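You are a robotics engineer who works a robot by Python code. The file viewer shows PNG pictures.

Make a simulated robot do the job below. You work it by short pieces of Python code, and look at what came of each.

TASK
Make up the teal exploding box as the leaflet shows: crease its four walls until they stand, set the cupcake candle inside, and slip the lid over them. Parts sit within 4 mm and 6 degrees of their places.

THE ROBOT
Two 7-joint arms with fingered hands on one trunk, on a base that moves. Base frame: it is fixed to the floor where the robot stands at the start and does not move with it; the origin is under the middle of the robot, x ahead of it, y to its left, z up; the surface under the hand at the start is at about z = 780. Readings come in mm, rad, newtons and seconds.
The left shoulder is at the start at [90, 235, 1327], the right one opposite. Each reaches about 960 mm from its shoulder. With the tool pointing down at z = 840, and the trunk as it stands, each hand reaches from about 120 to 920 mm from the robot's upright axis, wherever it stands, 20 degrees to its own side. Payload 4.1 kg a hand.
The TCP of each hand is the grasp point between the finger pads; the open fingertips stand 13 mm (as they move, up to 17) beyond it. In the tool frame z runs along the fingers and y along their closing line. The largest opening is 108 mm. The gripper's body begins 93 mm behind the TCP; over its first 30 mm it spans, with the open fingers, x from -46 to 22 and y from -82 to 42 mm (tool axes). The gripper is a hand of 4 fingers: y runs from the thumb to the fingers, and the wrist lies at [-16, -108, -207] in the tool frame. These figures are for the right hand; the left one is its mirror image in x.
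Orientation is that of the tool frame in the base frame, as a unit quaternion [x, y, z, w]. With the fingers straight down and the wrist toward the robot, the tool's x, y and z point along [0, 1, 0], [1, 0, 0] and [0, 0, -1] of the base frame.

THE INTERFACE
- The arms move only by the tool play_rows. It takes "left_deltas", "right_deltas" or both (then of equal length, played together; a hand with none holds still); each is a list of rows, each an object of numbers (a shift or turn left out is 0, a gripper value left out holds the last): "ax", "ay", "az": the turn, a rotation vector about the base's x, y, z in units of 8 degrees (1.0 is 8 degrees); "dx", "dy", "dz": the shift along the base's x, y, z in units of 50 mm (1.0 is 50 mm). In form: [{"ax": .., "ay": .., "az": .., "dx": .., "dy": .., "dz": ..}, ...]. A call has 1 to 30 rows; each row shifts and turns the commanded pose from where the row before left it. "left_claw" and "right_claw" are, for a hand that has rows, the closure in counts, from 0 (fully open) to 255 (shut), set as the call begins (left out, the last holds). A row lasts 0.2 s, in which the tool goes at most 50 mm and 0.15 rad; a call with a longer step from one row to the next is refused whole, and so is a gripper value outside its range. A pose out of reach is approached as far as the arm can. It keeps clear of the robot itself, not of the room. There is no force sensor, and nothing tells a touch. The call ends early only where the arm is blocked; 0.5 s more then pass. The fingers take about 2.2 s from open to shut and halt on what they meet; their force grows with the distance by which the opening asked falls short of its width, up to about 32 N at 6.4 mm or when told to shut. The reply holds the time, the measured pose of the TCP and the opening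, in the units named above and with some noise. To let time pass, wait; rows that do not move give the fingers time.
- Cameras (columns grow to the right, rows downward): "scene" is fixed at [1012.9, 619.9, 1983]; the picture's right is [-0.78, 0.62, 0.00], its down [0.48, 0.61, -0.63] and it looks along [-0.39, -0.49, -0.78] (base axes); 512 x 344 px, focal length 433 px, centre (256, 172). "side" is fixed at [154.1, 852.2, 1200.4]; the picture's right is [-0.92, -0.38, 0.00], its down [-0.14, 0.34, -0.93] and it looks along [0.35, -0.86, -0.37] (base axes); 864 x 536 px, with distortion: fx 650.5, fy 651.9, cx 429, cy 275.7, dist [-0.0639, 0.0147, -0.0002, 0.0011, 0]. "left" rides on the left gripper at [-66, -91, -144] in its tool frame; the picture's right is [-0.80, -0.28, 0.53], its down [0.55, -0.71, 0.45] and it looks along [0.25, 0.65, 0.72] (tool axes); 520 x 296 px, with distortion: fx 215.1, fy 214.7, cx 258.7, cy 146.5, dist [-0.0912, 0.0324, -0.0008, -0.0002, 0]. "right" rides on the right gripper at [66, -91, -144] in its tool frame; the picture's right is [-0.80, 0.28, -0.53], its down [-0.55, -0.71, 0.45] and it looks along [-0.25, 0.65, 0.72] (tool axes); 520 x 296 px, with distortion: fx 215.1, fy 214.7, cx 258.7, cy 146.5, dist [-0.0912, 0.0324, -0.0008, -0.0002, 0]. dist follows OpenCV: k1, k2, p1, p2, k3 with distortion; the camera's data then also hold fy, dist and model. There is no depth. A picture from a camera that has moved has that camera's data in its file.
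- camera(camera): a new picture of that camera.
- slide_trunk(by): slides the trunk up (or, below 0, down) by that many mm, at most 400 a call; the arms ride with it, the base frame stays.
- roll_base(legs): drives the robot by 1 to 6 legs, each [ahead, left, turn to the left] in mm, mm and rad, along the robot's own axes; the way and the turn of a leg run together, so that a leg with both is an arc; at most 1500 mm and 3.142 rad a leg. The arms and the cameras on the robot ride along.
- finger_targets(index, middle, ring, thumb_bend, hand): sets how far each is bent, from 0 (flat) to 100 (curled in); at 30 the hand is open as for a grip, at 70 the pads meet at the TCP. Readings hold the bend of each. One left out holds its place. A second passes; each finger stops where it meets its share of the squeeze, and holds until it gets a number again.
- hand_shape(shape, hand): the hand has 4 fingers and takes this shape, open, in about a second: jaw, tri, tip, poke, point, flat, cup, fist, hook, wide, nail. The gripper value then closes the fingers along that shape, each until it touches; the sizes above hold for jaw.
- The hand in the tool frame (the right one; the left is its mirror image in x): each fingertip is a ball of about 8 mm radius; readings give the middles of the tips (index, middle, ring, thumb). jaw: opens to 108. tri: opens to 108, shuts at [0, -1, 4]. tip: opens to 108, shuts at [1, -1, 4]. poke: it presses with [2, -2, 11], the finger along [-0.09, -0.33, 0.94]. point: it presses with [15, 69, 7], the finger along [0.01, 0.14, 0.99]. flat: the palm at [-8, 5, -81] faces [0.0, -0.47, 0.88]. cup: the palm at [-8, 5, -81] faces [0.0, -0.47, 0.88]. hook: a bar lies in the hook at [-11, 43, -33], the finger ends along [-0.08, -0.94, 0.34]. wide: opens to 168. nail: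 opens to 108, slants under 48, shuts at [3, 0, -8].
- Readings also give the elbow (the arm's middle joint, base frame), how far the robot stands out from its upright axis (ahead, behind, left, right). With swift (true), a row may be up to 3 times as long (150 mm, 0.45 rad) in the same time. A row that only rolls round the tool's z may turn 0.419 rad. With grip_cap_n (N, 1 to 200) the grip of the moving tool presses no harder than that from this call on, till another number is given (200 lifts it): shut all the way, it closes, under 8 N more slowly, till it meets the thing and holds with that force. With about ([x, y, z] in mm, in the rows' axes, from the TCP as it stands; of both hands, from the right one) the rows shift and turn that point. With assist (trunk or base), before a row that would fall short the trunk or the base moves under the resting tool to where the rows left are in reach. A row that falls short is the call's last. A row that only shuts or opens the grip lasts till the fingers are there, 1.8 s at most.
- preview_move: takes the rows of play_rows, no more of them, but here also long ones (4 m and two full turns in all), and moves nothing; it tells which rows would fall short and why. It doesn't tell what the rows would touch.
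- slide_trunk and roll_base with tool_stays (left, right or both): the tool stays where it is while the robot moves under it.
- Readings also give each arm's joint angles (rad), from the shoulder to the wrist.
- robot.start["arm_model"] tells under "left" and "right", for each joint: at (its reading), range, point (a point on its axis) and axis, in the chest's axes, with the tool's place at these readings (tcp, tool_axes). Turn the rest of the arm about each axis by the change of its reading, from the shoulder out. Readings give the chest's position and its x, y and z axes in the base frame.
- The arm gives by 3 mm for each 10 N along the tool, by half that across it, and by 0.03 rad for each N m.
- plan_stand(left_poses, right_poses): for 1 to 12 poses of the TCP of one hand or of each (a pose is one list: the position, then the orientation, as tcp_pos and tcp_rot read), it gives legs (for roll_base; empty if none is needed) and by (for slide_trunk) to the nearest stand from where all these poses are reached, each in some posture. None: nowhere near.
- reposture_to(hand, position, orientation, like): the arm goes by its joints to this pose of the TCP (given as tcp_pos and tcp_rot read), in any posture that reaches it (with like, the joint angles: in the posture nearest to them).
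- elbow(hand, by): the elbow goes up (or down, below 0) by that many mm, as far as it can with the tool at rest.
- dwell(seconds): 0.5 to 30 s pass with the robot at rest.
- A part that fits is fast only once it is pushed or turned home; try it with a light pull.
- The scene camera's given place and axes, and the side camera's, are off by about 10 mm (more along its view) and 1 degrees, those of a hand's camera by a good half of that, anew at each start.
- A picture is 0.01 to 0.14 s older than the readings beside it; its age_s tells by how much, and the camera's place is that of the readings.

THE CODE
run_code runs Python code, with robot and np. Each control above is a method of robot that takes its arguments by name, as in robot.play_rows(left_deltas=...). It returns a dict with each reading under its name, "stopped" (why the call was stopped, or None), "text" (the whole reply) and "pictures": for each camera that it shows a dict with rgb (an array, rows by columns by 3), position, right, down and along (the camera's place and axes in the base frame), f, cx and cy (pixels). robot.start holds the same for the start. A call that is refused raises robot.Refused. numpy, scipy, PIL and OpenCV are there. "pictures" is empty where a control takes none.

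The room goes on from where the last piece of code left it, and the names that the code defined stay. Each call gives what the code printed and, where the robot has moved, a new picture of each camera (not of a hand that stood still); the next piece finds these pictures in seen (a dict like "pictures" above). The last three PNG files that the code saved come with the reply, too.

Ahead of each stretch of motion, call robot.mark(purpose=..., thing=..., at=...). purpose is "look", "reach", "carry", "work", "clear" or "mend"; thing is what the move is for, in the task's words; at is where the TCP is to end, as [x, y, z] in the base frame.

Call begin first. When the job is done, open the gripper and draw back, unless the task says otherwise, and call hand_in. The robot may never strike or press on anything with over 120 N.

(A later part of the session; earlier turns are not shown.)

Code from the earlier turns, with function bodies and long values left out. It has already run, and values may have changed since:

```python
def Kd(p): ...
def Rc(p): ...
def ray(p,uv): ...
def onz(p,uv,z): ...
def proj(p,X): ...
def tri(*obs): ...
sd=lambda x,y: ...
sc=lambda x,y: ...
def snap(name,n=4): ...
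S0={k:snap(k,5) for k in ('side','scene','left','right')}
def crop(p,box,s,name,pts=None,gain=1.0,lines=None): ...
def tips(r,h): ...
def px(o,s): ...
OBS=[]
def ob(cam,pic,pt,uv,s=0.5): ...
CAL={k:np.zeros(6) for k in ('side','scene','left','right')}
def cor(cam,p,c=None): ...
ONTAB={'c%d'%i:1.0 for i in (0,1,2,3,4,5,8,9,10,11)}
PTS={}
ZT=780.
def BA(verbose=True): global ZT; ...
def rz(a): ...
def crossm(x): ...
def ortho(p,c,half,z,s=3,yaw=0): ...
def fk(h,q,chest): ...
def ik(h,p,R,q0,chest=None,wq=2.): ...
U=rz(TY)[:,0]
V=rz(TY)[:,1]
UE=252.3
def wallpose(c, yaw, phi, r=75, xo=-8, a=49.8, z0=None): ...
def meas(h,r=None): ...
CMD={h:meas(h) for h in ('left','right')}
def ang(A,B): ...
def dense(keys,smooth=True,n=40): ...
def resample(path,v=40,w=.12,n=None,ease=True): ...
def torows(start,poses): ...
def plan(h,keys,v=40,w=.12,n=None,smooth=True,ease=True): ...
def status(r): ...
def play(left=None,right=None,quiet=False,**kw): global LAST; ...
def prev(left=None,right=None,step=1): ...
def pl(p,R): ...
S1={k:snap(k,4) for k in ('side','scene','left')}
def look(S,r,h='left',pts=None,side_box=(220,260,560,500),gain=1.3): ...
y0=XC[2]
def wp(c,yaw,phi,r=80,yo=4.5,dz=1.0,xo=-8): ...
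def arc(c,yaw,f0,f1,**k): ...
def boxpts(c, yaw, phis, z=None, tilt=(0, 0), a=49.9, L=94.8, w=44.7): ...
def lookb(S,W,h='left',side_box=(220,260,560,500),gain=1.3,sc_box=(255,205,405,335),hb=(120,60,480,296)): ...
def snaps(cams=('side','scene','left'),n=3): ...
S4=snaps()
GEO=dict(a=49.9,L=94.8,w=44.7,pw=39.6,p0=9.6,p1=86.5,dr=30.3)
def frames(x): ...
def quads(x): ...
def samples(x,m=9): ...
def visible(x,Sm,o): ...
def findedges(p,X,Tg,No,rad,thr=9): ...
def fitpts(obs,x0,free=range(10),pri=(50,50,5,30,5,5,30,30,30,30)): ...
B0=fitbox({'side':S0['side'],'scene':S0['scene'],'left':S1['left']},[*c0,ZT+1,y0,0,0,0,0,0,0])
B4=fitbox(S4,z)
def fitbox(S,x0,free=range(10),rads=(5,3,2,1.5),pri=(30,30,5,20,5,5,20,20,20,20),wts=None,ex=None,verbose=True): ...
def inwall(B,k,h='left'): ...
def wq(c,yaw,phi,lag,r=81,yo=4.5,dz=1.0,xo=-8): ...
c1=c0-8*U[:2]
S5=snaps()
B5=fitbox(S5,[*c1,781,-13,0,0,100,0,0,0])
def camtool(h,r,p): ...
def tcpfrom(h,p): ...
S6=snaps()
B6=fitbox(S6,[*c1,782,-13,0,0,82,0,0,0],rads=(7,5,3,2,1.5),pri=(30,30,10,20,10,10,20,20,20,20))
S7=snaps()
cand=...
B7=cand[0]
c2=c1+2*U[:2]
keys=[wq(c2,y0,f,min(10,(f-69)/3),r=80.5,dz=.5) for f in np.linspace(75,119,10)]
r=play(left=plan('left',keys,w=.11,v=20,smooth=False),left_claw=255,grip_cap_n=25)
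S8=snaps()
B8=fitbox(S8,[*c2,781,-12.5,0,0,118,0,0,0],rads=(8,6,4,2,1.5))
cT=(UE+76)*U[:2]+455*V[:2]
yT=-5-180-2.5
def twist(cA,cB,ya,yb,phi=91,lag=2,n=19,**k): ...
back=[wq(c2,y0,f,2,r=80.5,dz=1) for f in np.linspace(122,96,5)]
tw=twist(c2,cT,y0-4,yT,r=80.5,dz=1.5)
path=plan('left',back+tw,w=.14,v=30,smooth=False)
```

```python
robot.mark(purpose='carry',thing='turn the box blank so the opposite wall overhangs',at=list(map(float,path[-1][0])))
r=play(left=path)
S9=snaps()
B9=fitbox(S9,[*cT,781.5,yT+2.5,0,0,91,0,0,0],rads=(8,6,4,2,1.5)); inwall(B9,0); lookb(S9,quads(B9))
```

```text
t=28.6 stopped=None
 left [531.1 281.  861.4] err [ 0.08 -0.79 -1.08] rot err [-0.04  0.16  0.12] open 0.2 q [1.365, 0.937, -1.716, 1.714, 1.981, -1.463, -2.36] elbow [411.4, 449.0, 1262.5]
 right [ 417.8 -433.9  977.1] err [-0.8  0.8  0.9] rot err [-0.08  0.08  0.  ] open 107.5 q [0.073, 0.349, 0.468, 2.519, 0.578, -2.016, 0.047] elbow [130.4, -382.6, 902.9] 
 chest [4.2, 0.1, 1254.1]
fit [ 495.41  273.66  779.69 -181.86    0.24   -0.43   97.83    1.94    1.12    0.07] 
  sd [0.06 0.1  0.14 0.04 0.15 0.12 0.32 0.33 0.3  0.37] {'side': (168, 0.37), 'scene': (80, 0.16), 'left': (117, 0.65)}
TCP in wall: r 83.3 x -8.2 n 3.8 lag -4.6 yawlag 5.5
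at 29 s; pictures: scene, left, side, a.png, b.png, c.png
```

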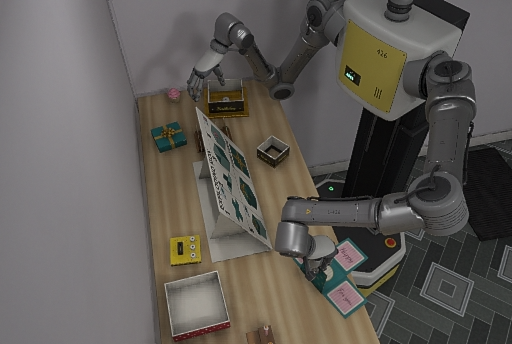

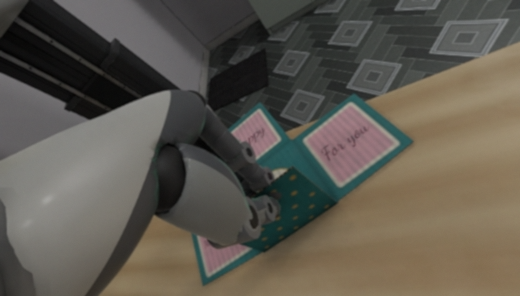

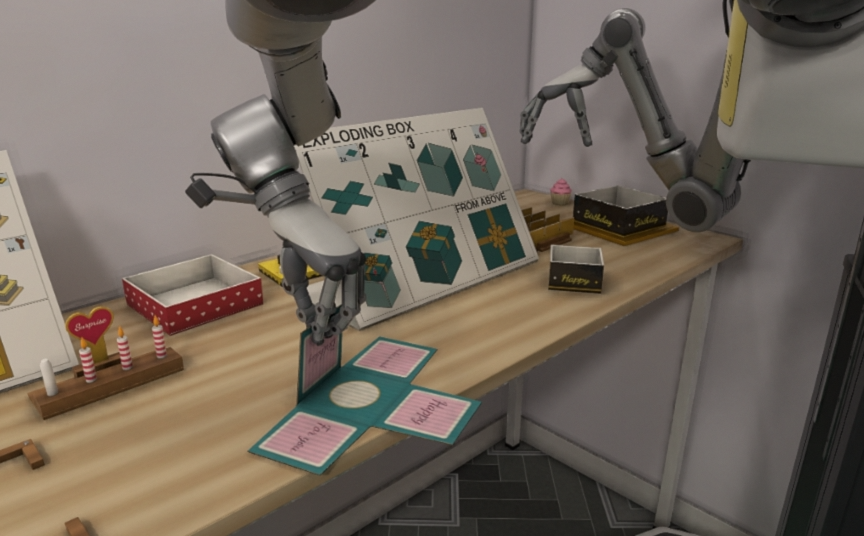

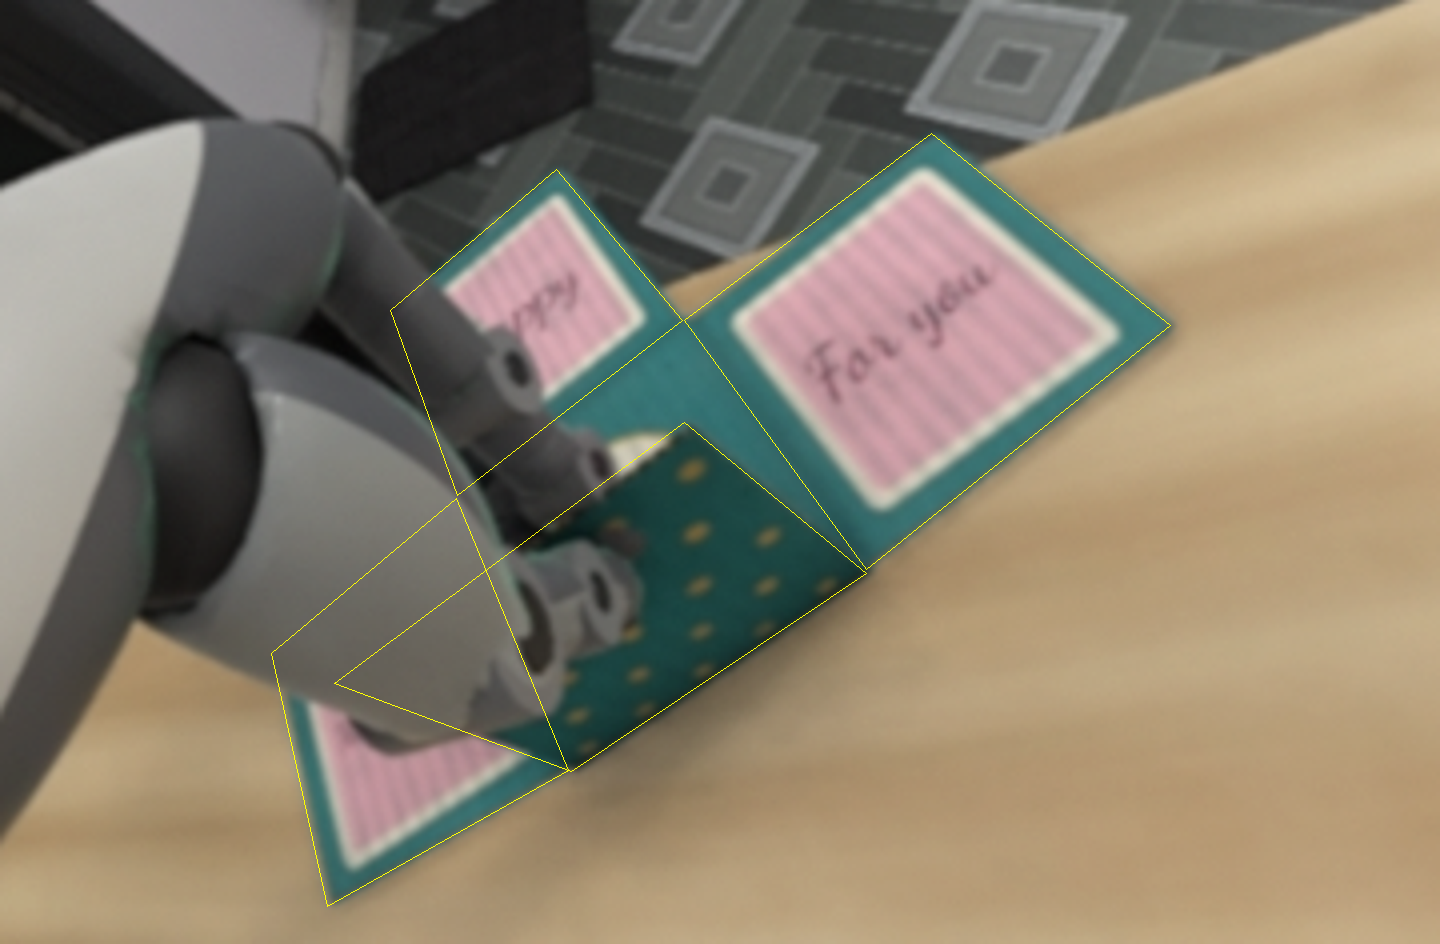

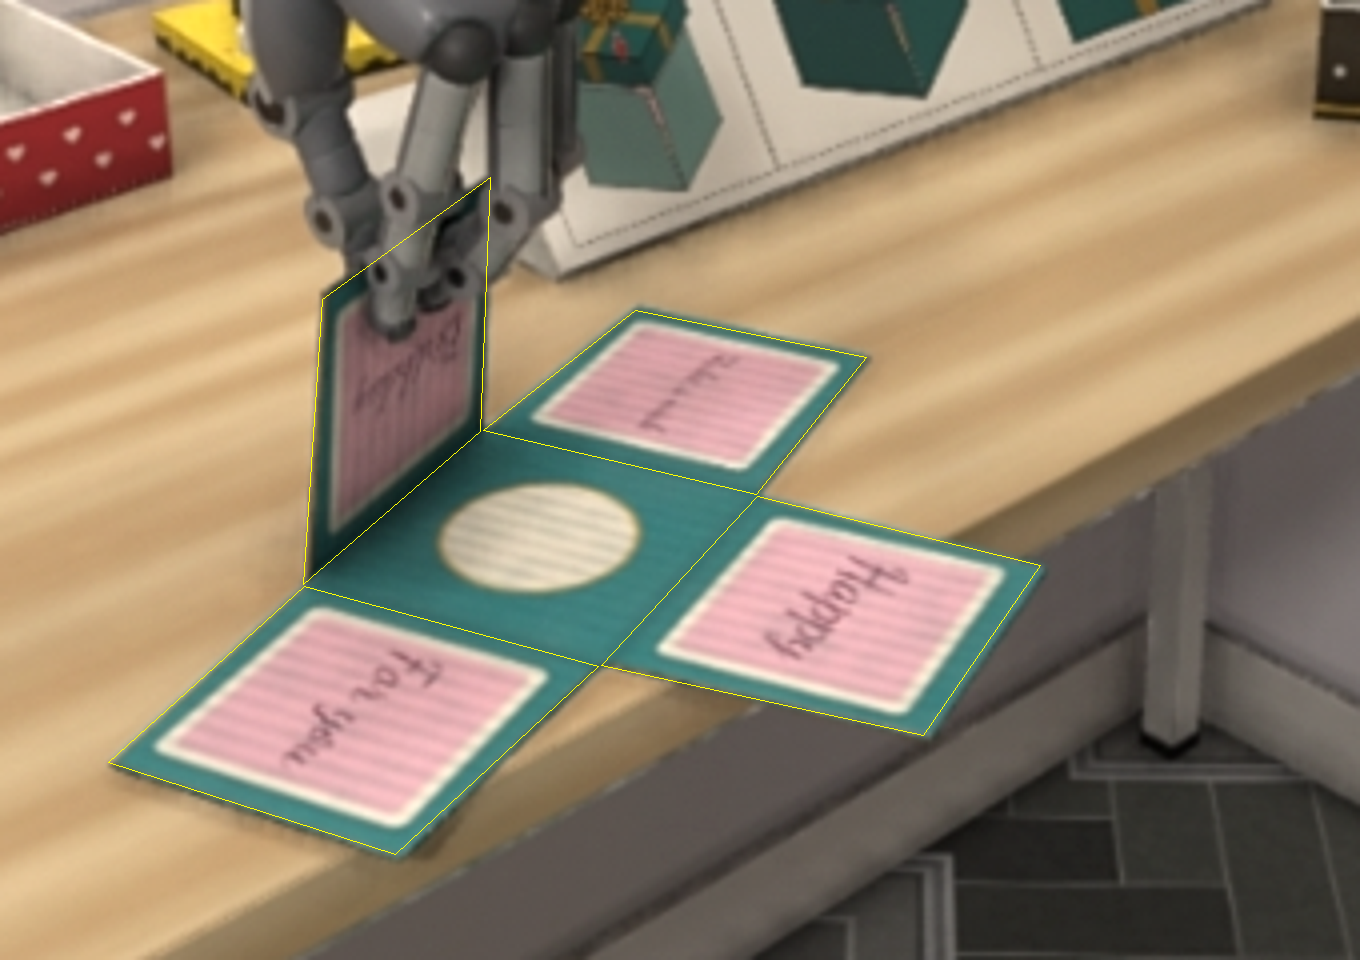

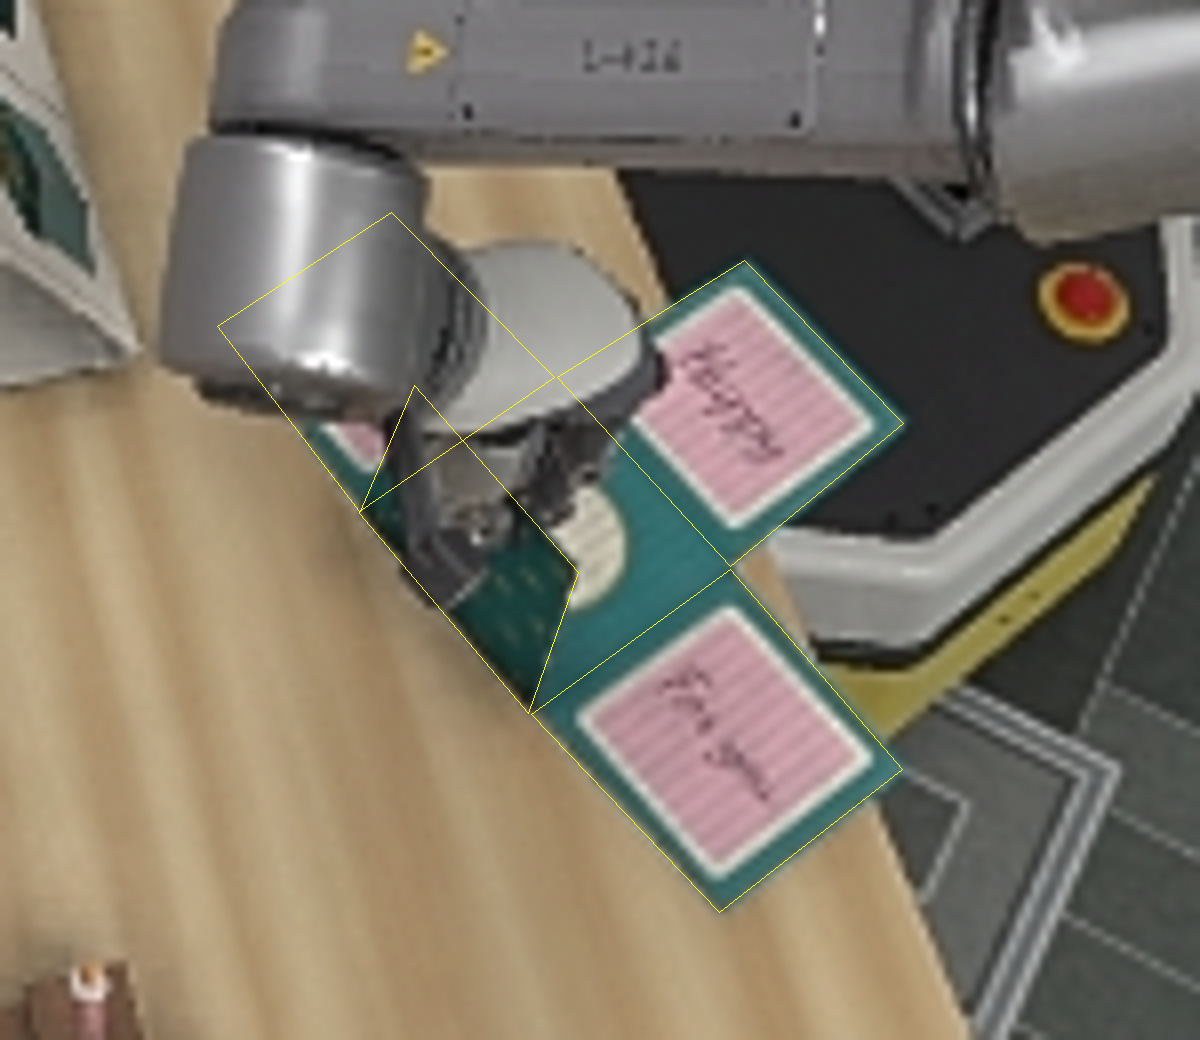

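```python
robot.mark(purpose='clear',thing='let go of the first wall',at=list(map(float,CMD['left'][0])))
r=play(left=[CMD['left']],left_claw=140)
S10=snaps()
for ph in (80,90,100): B=fitbox(S10,[*B9[:2],781,B9[3],0,0,ph,0,0,0],rads=(8,6,4,2,1.5))
B10=B; inwall(B10,0); lookb(S10,quads(B10))
```

```text
t=30.7 stopped=None
 left [531.  281.3 861.3] err [-0.02 -0.49 -1.18] rot err [-0.04  0.16  0.28] open 48.5 q [1.363, 0.937, -1.716, 1.714, 1.981, -1.463, -2.358] elbow [411.4, 449.0, 1262.5]
 right [ 417.7 -433.8  977.3] err [-0.9  0.9  1.1] rot err [-0.08  0.08  0.  ] open 107.5 q [0.073, 0.349, 0.468, 2.517, 0.578, -2.016, 0.047] elbow [125.3, -381.7, 899.9] 
 chest [4.0, 0.3, 1254.2]
fit [ 483.29  275.02  780.33 -183.97    0.05   -0.32   83.8     0.98    1.26    0.72] 
  sd [0.09 0.12 0.14 0.06 0.13 0.12 0.18 0.32 0.29 0.24] {'side': (198, 0.27), 'scene': (78, 0.07), 'left': (75, 0.77)}
fit [ 483.29  275.02  780.33 -183.97    0.05   -0.32   83.8     0.98    1.26    0.72] 
  sd [0.09 0.12 0.14 0.06 0.13 0.12 0.18 0.32 0.29 0.24] {'side': (198, 0.27), 'scene': (78, 0.07), 'left': (75, 0.77)}
fit [ 483.29  275.02  780.33 -183.97    0.05   -0.32   83.8     0.98    1.26    0.72] 
  sd [0.09 0.12 0.14 0.06 0.13 0.12 0.18 0.32 0.29 0.24] {'side': (198, 0.27), 'scene': (78, 0.07), 'left': (75, 0.77)}
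TCP in wall: r 80.4 x -9.5 n 11.9 lag 9.4 yawlag 3.2
at 31 s; pictures: scene, left, side, a.png, b.png, c.png
```

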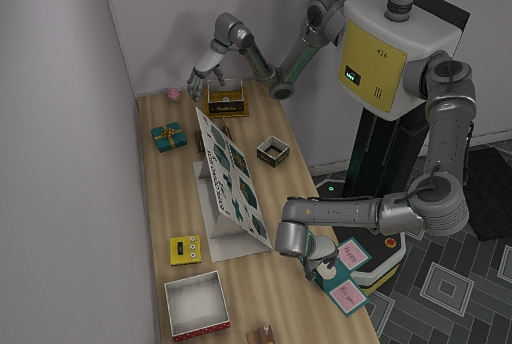

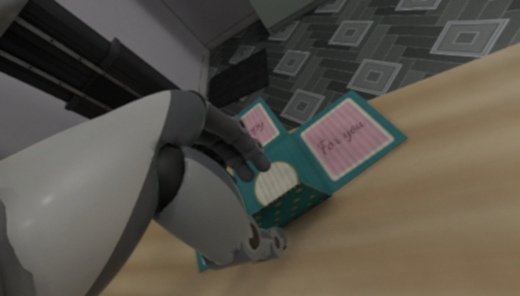

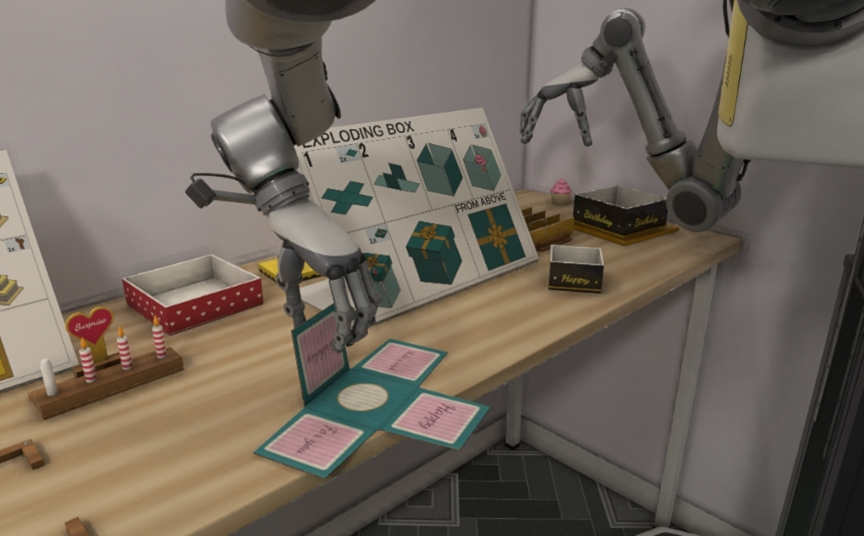

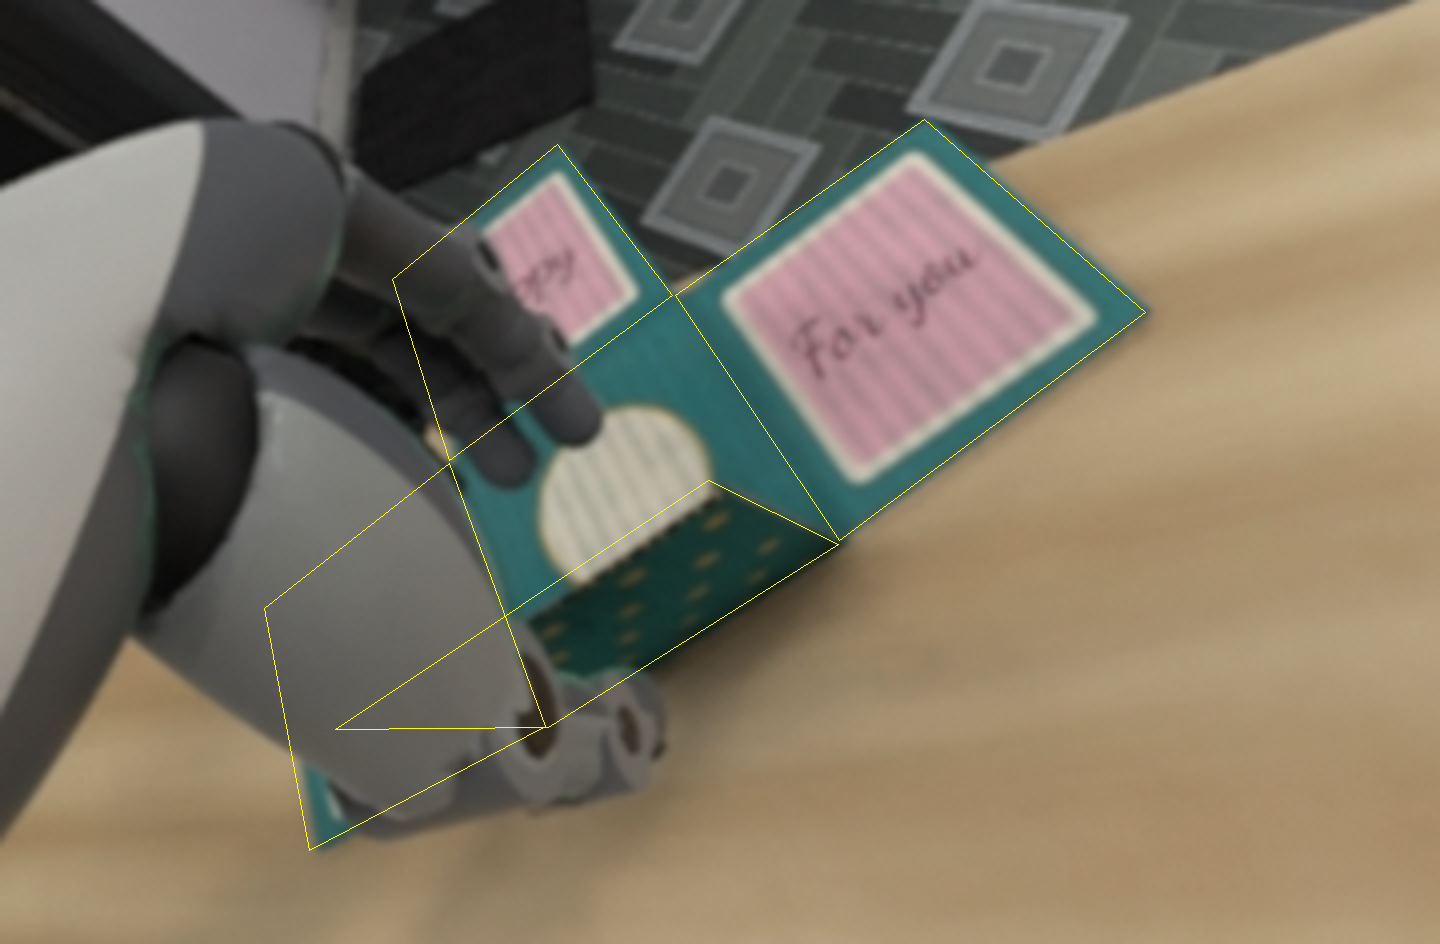

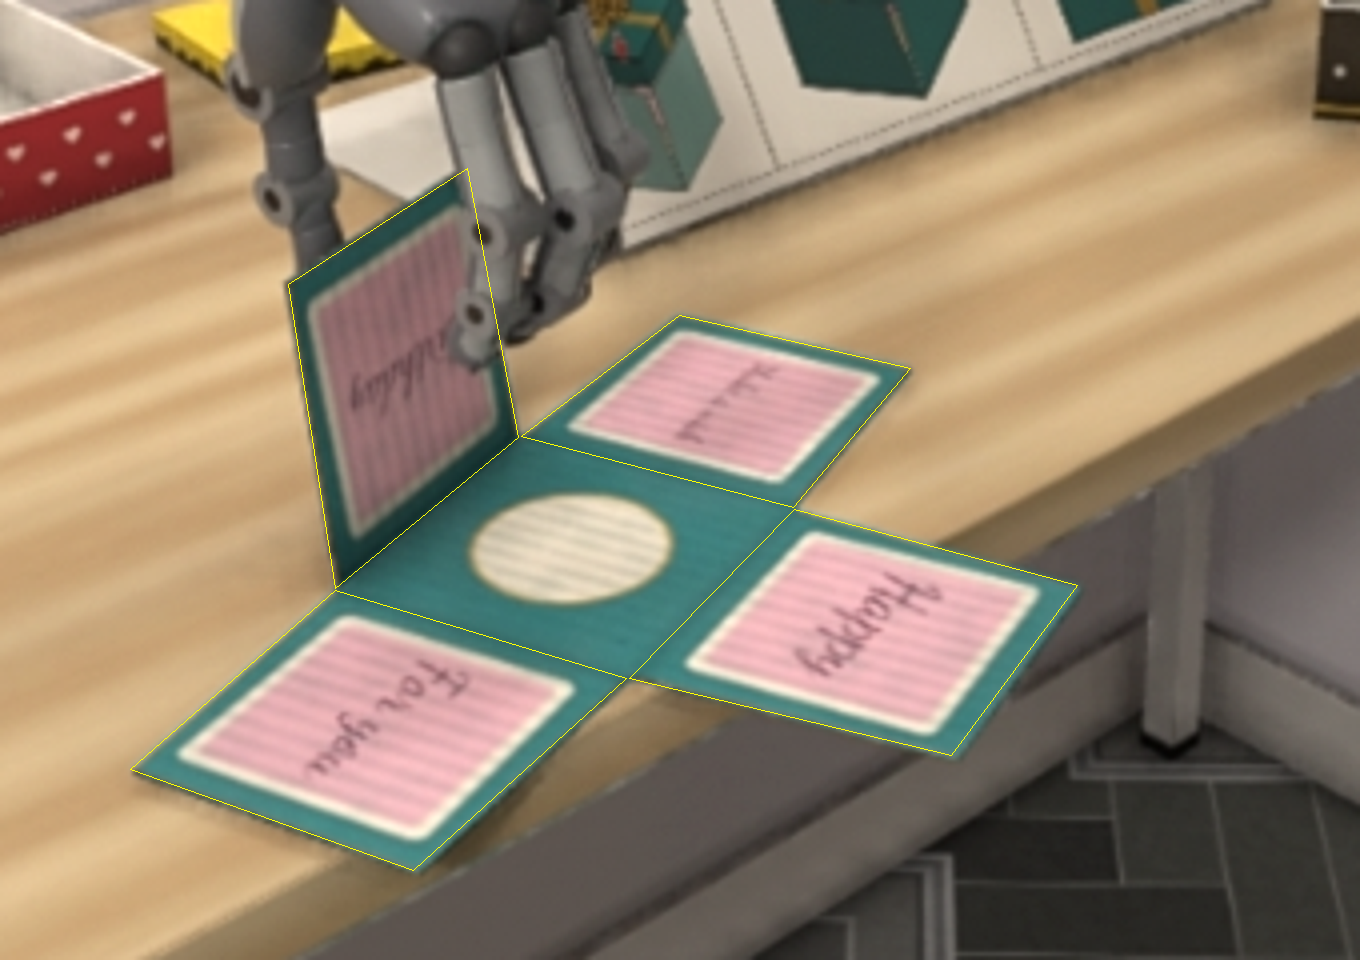

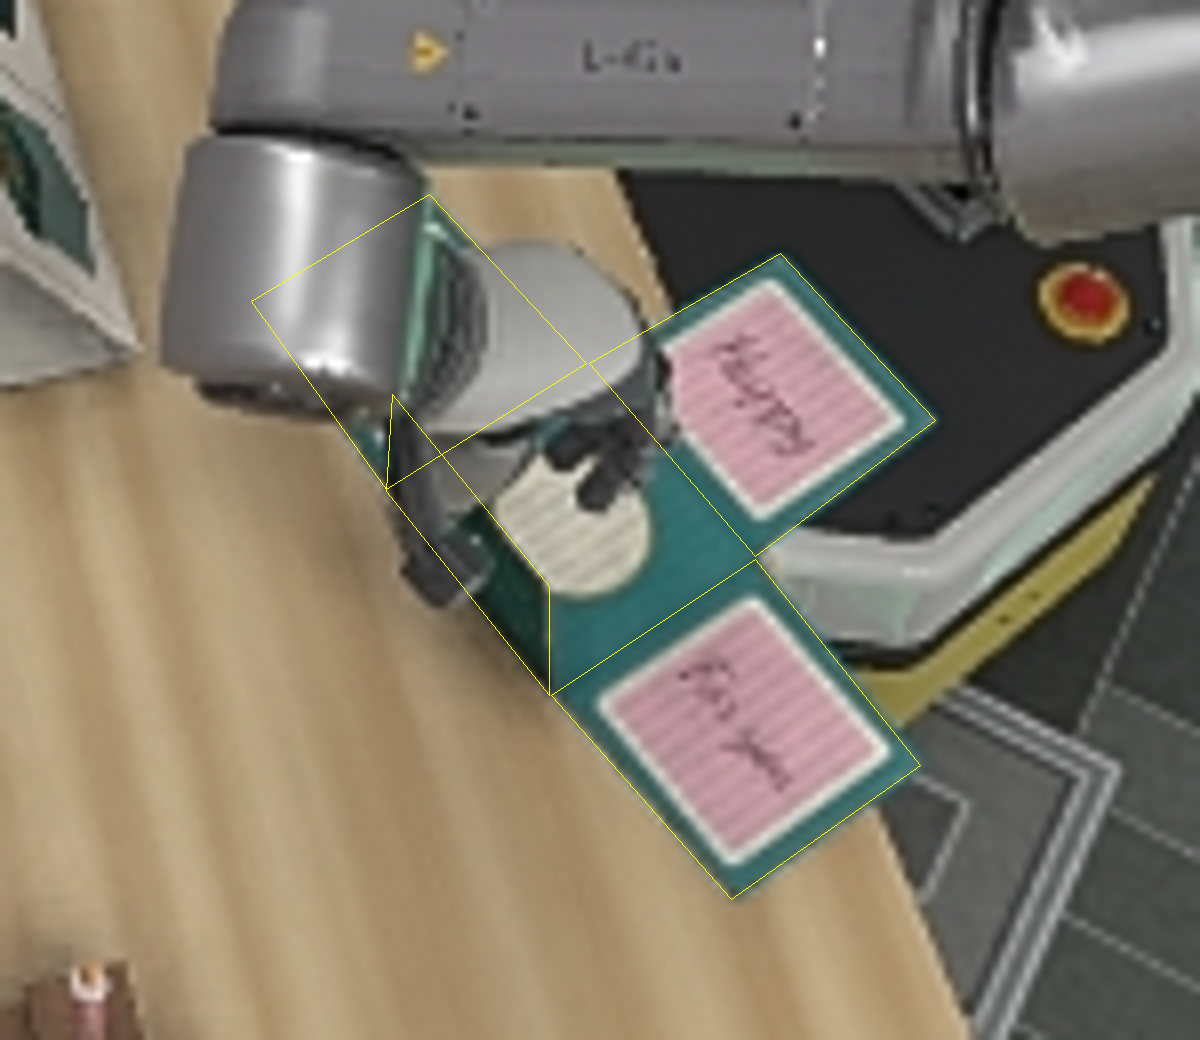

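```python
import time
VIEWS=[({'side':S0['side'],'scene':S0['scene'],'left':S1['left']},B0,True),(S4,B4,False),(S5,B5,False),(S6,B6,False),(S7,B7,False),(S8,B8,False),(S9,B9,False),(S10,B10,True)]
GK=['a','L','w','pw','p0','p1','dr']; G0=np.array([GEO[k] for k in GK])
def joint(VIEWS,it=3):
    global ZT
    cams=list(CAL); names=sorted({o[2] for o in OBS if isinstance(o[2],str)})
    groups={}
    for j,o in enumerate(OBS): groups.setdefault((o[0],id(o[1])),[]).append(j)
    scale=np.r_[np.tile([1,1,1,1e-3,1e-3,1e-3],4)]
    nv=len(VIEWS); o_g=25; o_v=32; o_p=o_v+16*nv
    x=np.r_[np.concatenate([CAL[c] for c in cams])/scale,ZT,[GEO[k] for k in GK],np.concatenate([np.r_[B,np.zeros(6)] for S,B,_ in VIEWS]),np.concatenate([PTS[n] for n in names])]
    s6=scale[:6]
    def setg(x):
        for k,v in zip(GK,x[o_g:o_v]): GEO[k]=v
    def camv(x,i,k):
        c=x[6*cams.index(k):][:6]*s6
        if k in('left','right'): c=c+x[o_v+16*i+10:][:6]*s6
        return cor(k,VIEWS[i][0][k],c)
    def rv(x,i,M):
        setg(x); B=x[o_v+16*i:][:10]; X=samples(B)[:,:3]
        r=[((proj(camv(x,i,k),X[j])-uv)*n).sum(1)/.6 for k,(j,uv,n) in M.items() if len(j)]
        r.append(x[o_v+16*i+10:][:6]/[.7,.7,.7,2,2,2]); r.append((B-VIEWS[i][1])/20)
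        if VIEWS[i][2]: r.append([(B[2]-x[24]-.7)/.1,B[4]/.05,B[5]/.05]+[B[6+k]/.1 for k in range(4) if abs(B[6+k])<4])
        return np.concatenate(r)
    def rp(x):
        X={n:x[o_p+3*i:][:3] for i,n in enumerate(names)}; E=np.zeros((len(OBS),2))
        for (c,_),js in groups.items():
            q=cor(c,OBS[js[0]][1],x[6*cams.index(c):][:6]*s6)
            E[js]=proj(q,[X[OBS[j][2]] if isinstance(OBS[j][2],str) else OBS[j][2] for j in js])-np.array([OBS[j][3] for j in js])
        r=[(E/np.array([[o[4]] for o in OBS])).ravel()]
        for i,c in enumerate(cams): r.append(x[6*i:][:6]/((1 if c in('side','scene') else .55)*np.array([7,7,12,12,12,12])))
        r.append([(X[n][2]-x[24]-h)/0.5 for n,h in ONTAB.items() if n in X]); r.append([(x[24]-780)/2]); r.append((x[o_g:o_v]-G0)/1.5)
        return np.concatenate(r)
    for t in range(it):
        Ms=[]; setg(x)
        for i,(S,_,_) in enumerate(VIEWS):
            B=x[o_v+16*i:][:10]; Sm=samples(B); M={}
            for k in S:
                p=camv(x,i,k); ok,uv,n=findedges(p,Sm[:,:3],Sm[:,3:6],Sm[:,6:9],3 if (t==0 and k in('left','right')) else 1.5); ok&=visible(B,Sm,p['position'])
                M[k]=(np.where(ok)[0],uv[ok],n[ok])
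            Ms.append(M)
        H=np.zeros((len(x),)*2); g=np.zeros(len(x)); rr=[]
        blocks=[(lambda y,i=i:rv(y,i,Ms[i]),list(range(32))+list(range(o_v+16*i,o_v+16*i+16))) for i in range(nv)]+[(rp,list(range(32))+list(range(o_p,len(x))))]
        for f,idx in blocks:
            r0=f(x); J=np.zeros((len(r0),len(idx)))
            for a,j in enumerate(idx):
                y=x.copy(); y[j]+=.01; J[:,a]=(f(y)-r0)/.01
            w=1/np.sqrt(1+r0**2); H[np.ix_(idx,idx)]+=J.T@(J*w[:,None]); g[idx]+=J.T@(w*r0); rr.append(round(float(np.median(np.abs(r0))),2))
        x=x-np.linalg.solve(H+1e-6*np.eye(len(x)),g); print(rr)
    setg(x); ZT=x[24]
    for i,c in enumerate(cams): CAL[c]=x[6*i:][:6]*s6; print(c,CAL[c][:3],np.degrees(CAL[c][3:]))
    for i,n in enumerate(names): PTS[n]=x[o_p+3*i:][:3]
    print('ZT',ZT,{k:round(float(v),2) for k,v in GEO.items()})
    for i in range(nv): print(x[o_v+16*i:][:10],x[o_v+16*i+10:][:6])
    return [x[o_v+16*i:][:10] for i in range(nv)]
t=time.time(); BB=joint(VIEWS,4); print(time.time()-t)
B10=BB[-1]; lookb(S10,quads(B10)); inwall(B10,0)
```

```text
[0.26, 0.39, 0.47, 0.41, 0.35, 0.49, 0.54, 0.46, 0.34]
[0.2, 0.17, 0.19, 0.19, 0.18, 0.17, 0.22, 0.21, 0.34]
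[0.21, 0.19, 0.18, 0.18, 0.18, 0.17, 0.24, 0.23, 0.34]
[0.21, 0.19, 0.18, 0.19, 0.18, 0.16, 0.25, 0.25, 0.34]
side [-4.45  3.33 -6.45] [0.08 0.01 0.04]
scene [  1.04   5.55 -10.44] [-0.35  0.64  0.76]
left [-3.93 -4.84  5.78] [ 0.07 -0.14  0.09]
right [ -1.43   1.1  -12.06] [ 0.33 -0.23  0.12]
ZT 780.1613302582547 {'a': 50.09, 'L': 95.25, 'w': 44.98, 'pw': 39.32, 'p0': 9.09, 'p1': 85.87, 'dr': 30.3}
[496.51 268.47 780.86 -15.74  -0.    -0.03   0.01  -0.03   0.    -0.04] [-0.16  0.33 -0.62  0.88  0.69  0.83]
[515.5  265.84 780.45 -12.93   0.02  -0.56  86.28   0.89   0.66   0.67] [-0.01 -0.09  0.11  0.1  -0.78 -0.51]
[487.65 273.92 781.05 -13.17   0.18   0.1   99.46   0.97   0.62   0.78] [-0.18 -0.75 -0.39 -1.3   0.32  0.03]
[483.47 275.97 780.45 -12.19   0.13  -0.53  87.22   0.97   0.48   0.51] [ 0.83  0.39 -0.25  0.18 -1.01  0.32]
[492.91 274.59 781.44 -11.6   -0.79  -0.28  69.5    1.03   0.39   0.76] [ 0.47  0.27 -0.04  0.14 -1.07 -0.61]
[481.8  273.24 783.77 -13.8    0.13   3.13 122.84   1.03   3.05   0.92] [ 0.16 -0.17 -1.29  0.64  0.08 -0.2 ]
[ 494.4   273.82  780.58 -181.88   -0.09   -0.11   97.2     0.93    1.2     0.73] [-1.48 -0.52  0.2   0.07  0.26 -0.05]
[ 482.89  275.14  780.88 -183.71   -0.01   -0.12   83.45    0.48    0.45    0.1 ] [-1.23 -0.34  0.6   0.29  0.91 -0.19]
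10.121348857879639
TCP in wall: r 79.7 x -9.3 n 11.8 lag 9.5 yawlag 3.5
at 31 s; pictures: a.png, b.png, c.png
```

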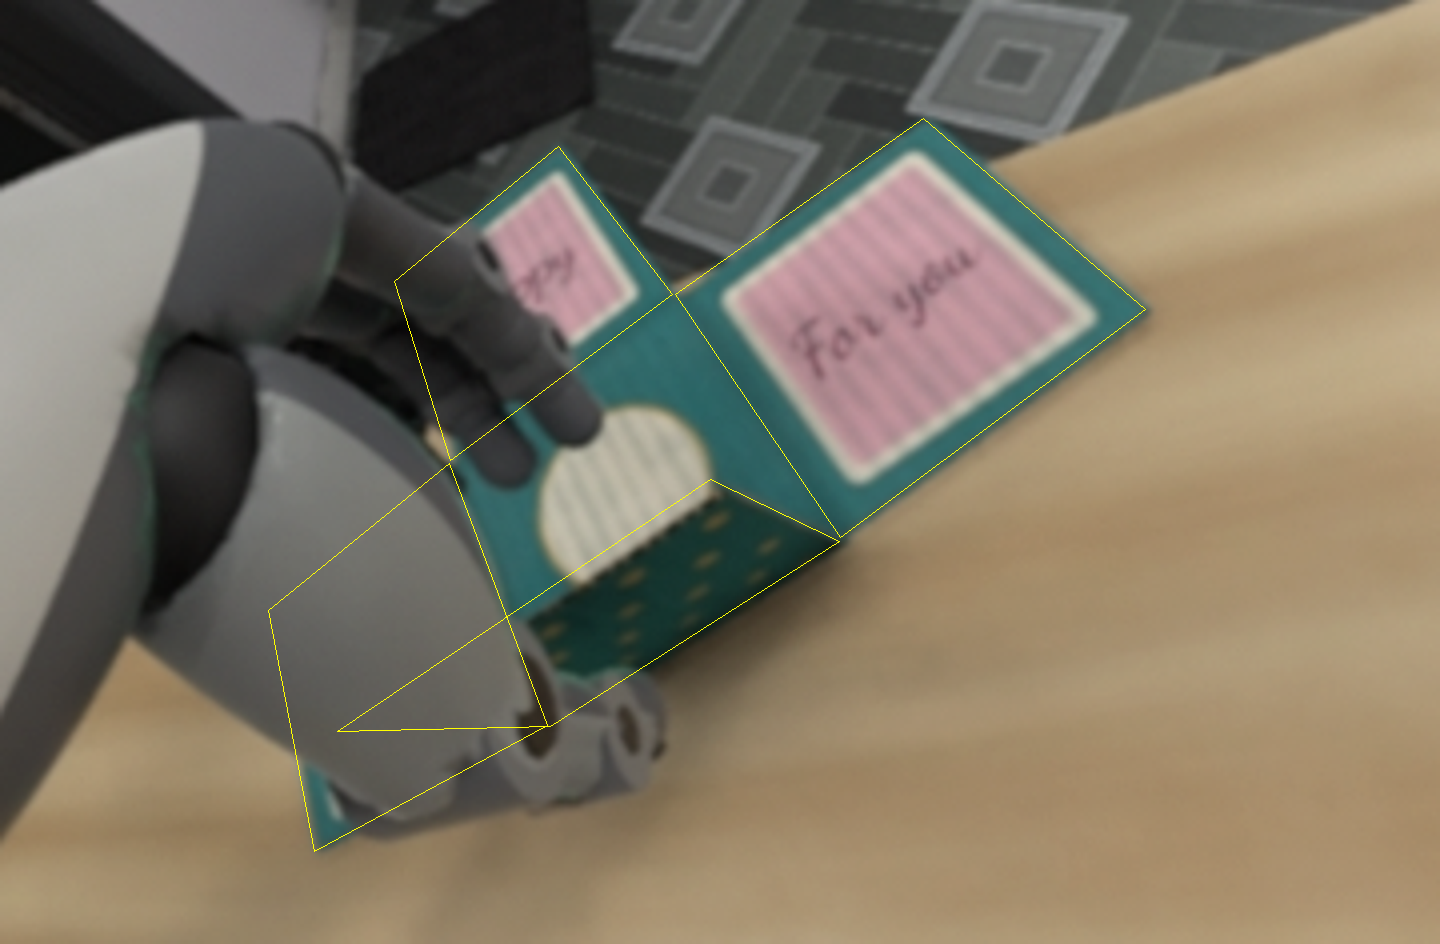

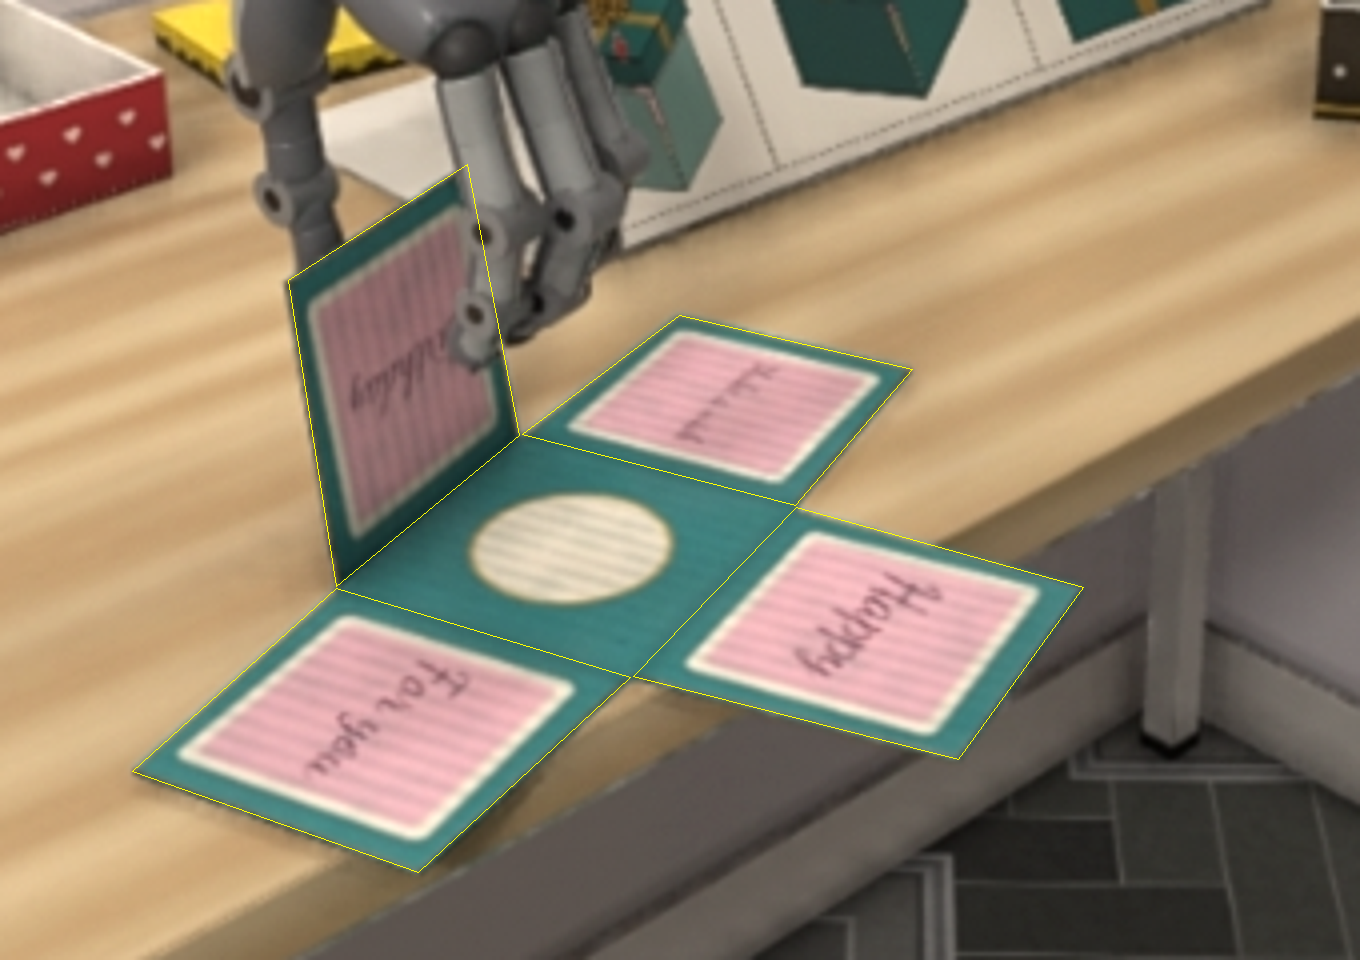

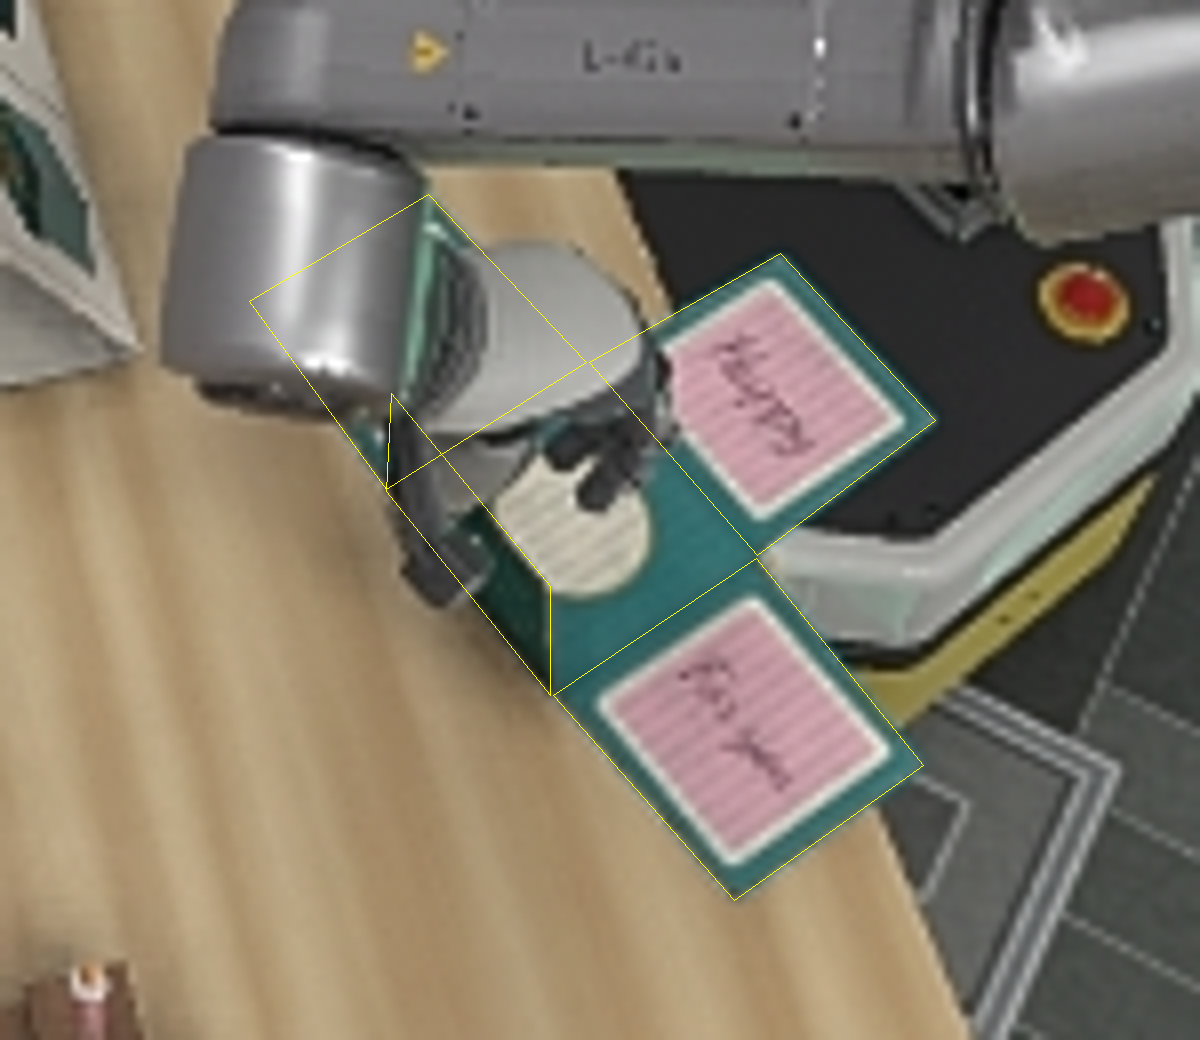

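```python
cA=B10[:2].copy(); yA=B10[3]-2.5
gp=wq(cA,yA,83,0,r=80,dz=0.5)
ov=[wq(cA+4*U[:2]*t,yA,83+44*t,3*min(1,3*t),r=80,dz=.5) for t in np.linspace(.1,1,10)]
prev([gp]+ov+[wq(cA,yA,137,3,r=80)])
robot.mark(purpose='work',thing='crease the first wall further',at=list(map(float,ov[-1][0])))
r=play(left=plan('left',[gp],n=3)+[gp]*4,left_claw=255,grip_cap_n=25,quiet=True)
print(r['left_opening'],r['left_fingertips'])
assert r['left_opening']<3
r=play(left=plan('left',ov,w=.11,v=20,smooth=False))
S11=snaps()
B11=fitbox(S11,[*(cA+4*U[:2]),781,B10[3],0,0,127,0,0,0],rads=(8,6,4,2,1.5)); inwall(B11,0); lookb(S11,quads(B11))
```

```text
every row is in reach
left fingertips at the last pose, as now bent (base frame): [[455.0, 296.0, 807.0], [452.0, 277.0, 807.0], [447.0, 260.0, 808.0], [494.0, 280.0, 857.0]]
0.8 [[-9.8, 5.2, 3.1], [10.2, 5.9, 4.9], [27.7, 5.5, -0.1], [-0.1, -12.0, 3.0]]
t=34.9 stopped=None
 left [484.5 284.4 842.6] err [-0.97  2.75  0.26] rot err [0.01 0.44 0.08] open 0.3 q [1.175, 1.23, -1.84, 2.33, 0.948, -1.026, -1.721] elbow [321.7, 542.4, 1253.0]
 right [ 417.8 -433.5  977.4] err [-0.8  1.2  1.2] rot err [-0.08  0.08  0.  ] open 107.5 q [0.072, 0.347, 0.464, 2.513, 0.572, -2.012, 0.044] elbow [126.0, -383.4, 903.9] 
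 chest [2.5, 0.3, 1255.0]
fit [ 490.38  275.49  785.13 -181.49    4.36    0.69  130.55    4.62    1.48    0.54] 
  sd [0.08 0.08 0.17 0.04 0.15 0.15 0.22 0.28 0.31 0.3 ] {'side': (128, 0.34), 'scene': (103, 0.15), 'left': (124, 0.31)}
TCP in wall: r 80.2 x -4.4 n 4.4 lag -1.8 yawlag 6.3
at 35 s; pictures: scene, left, side, a.png, b.png, c.png
```

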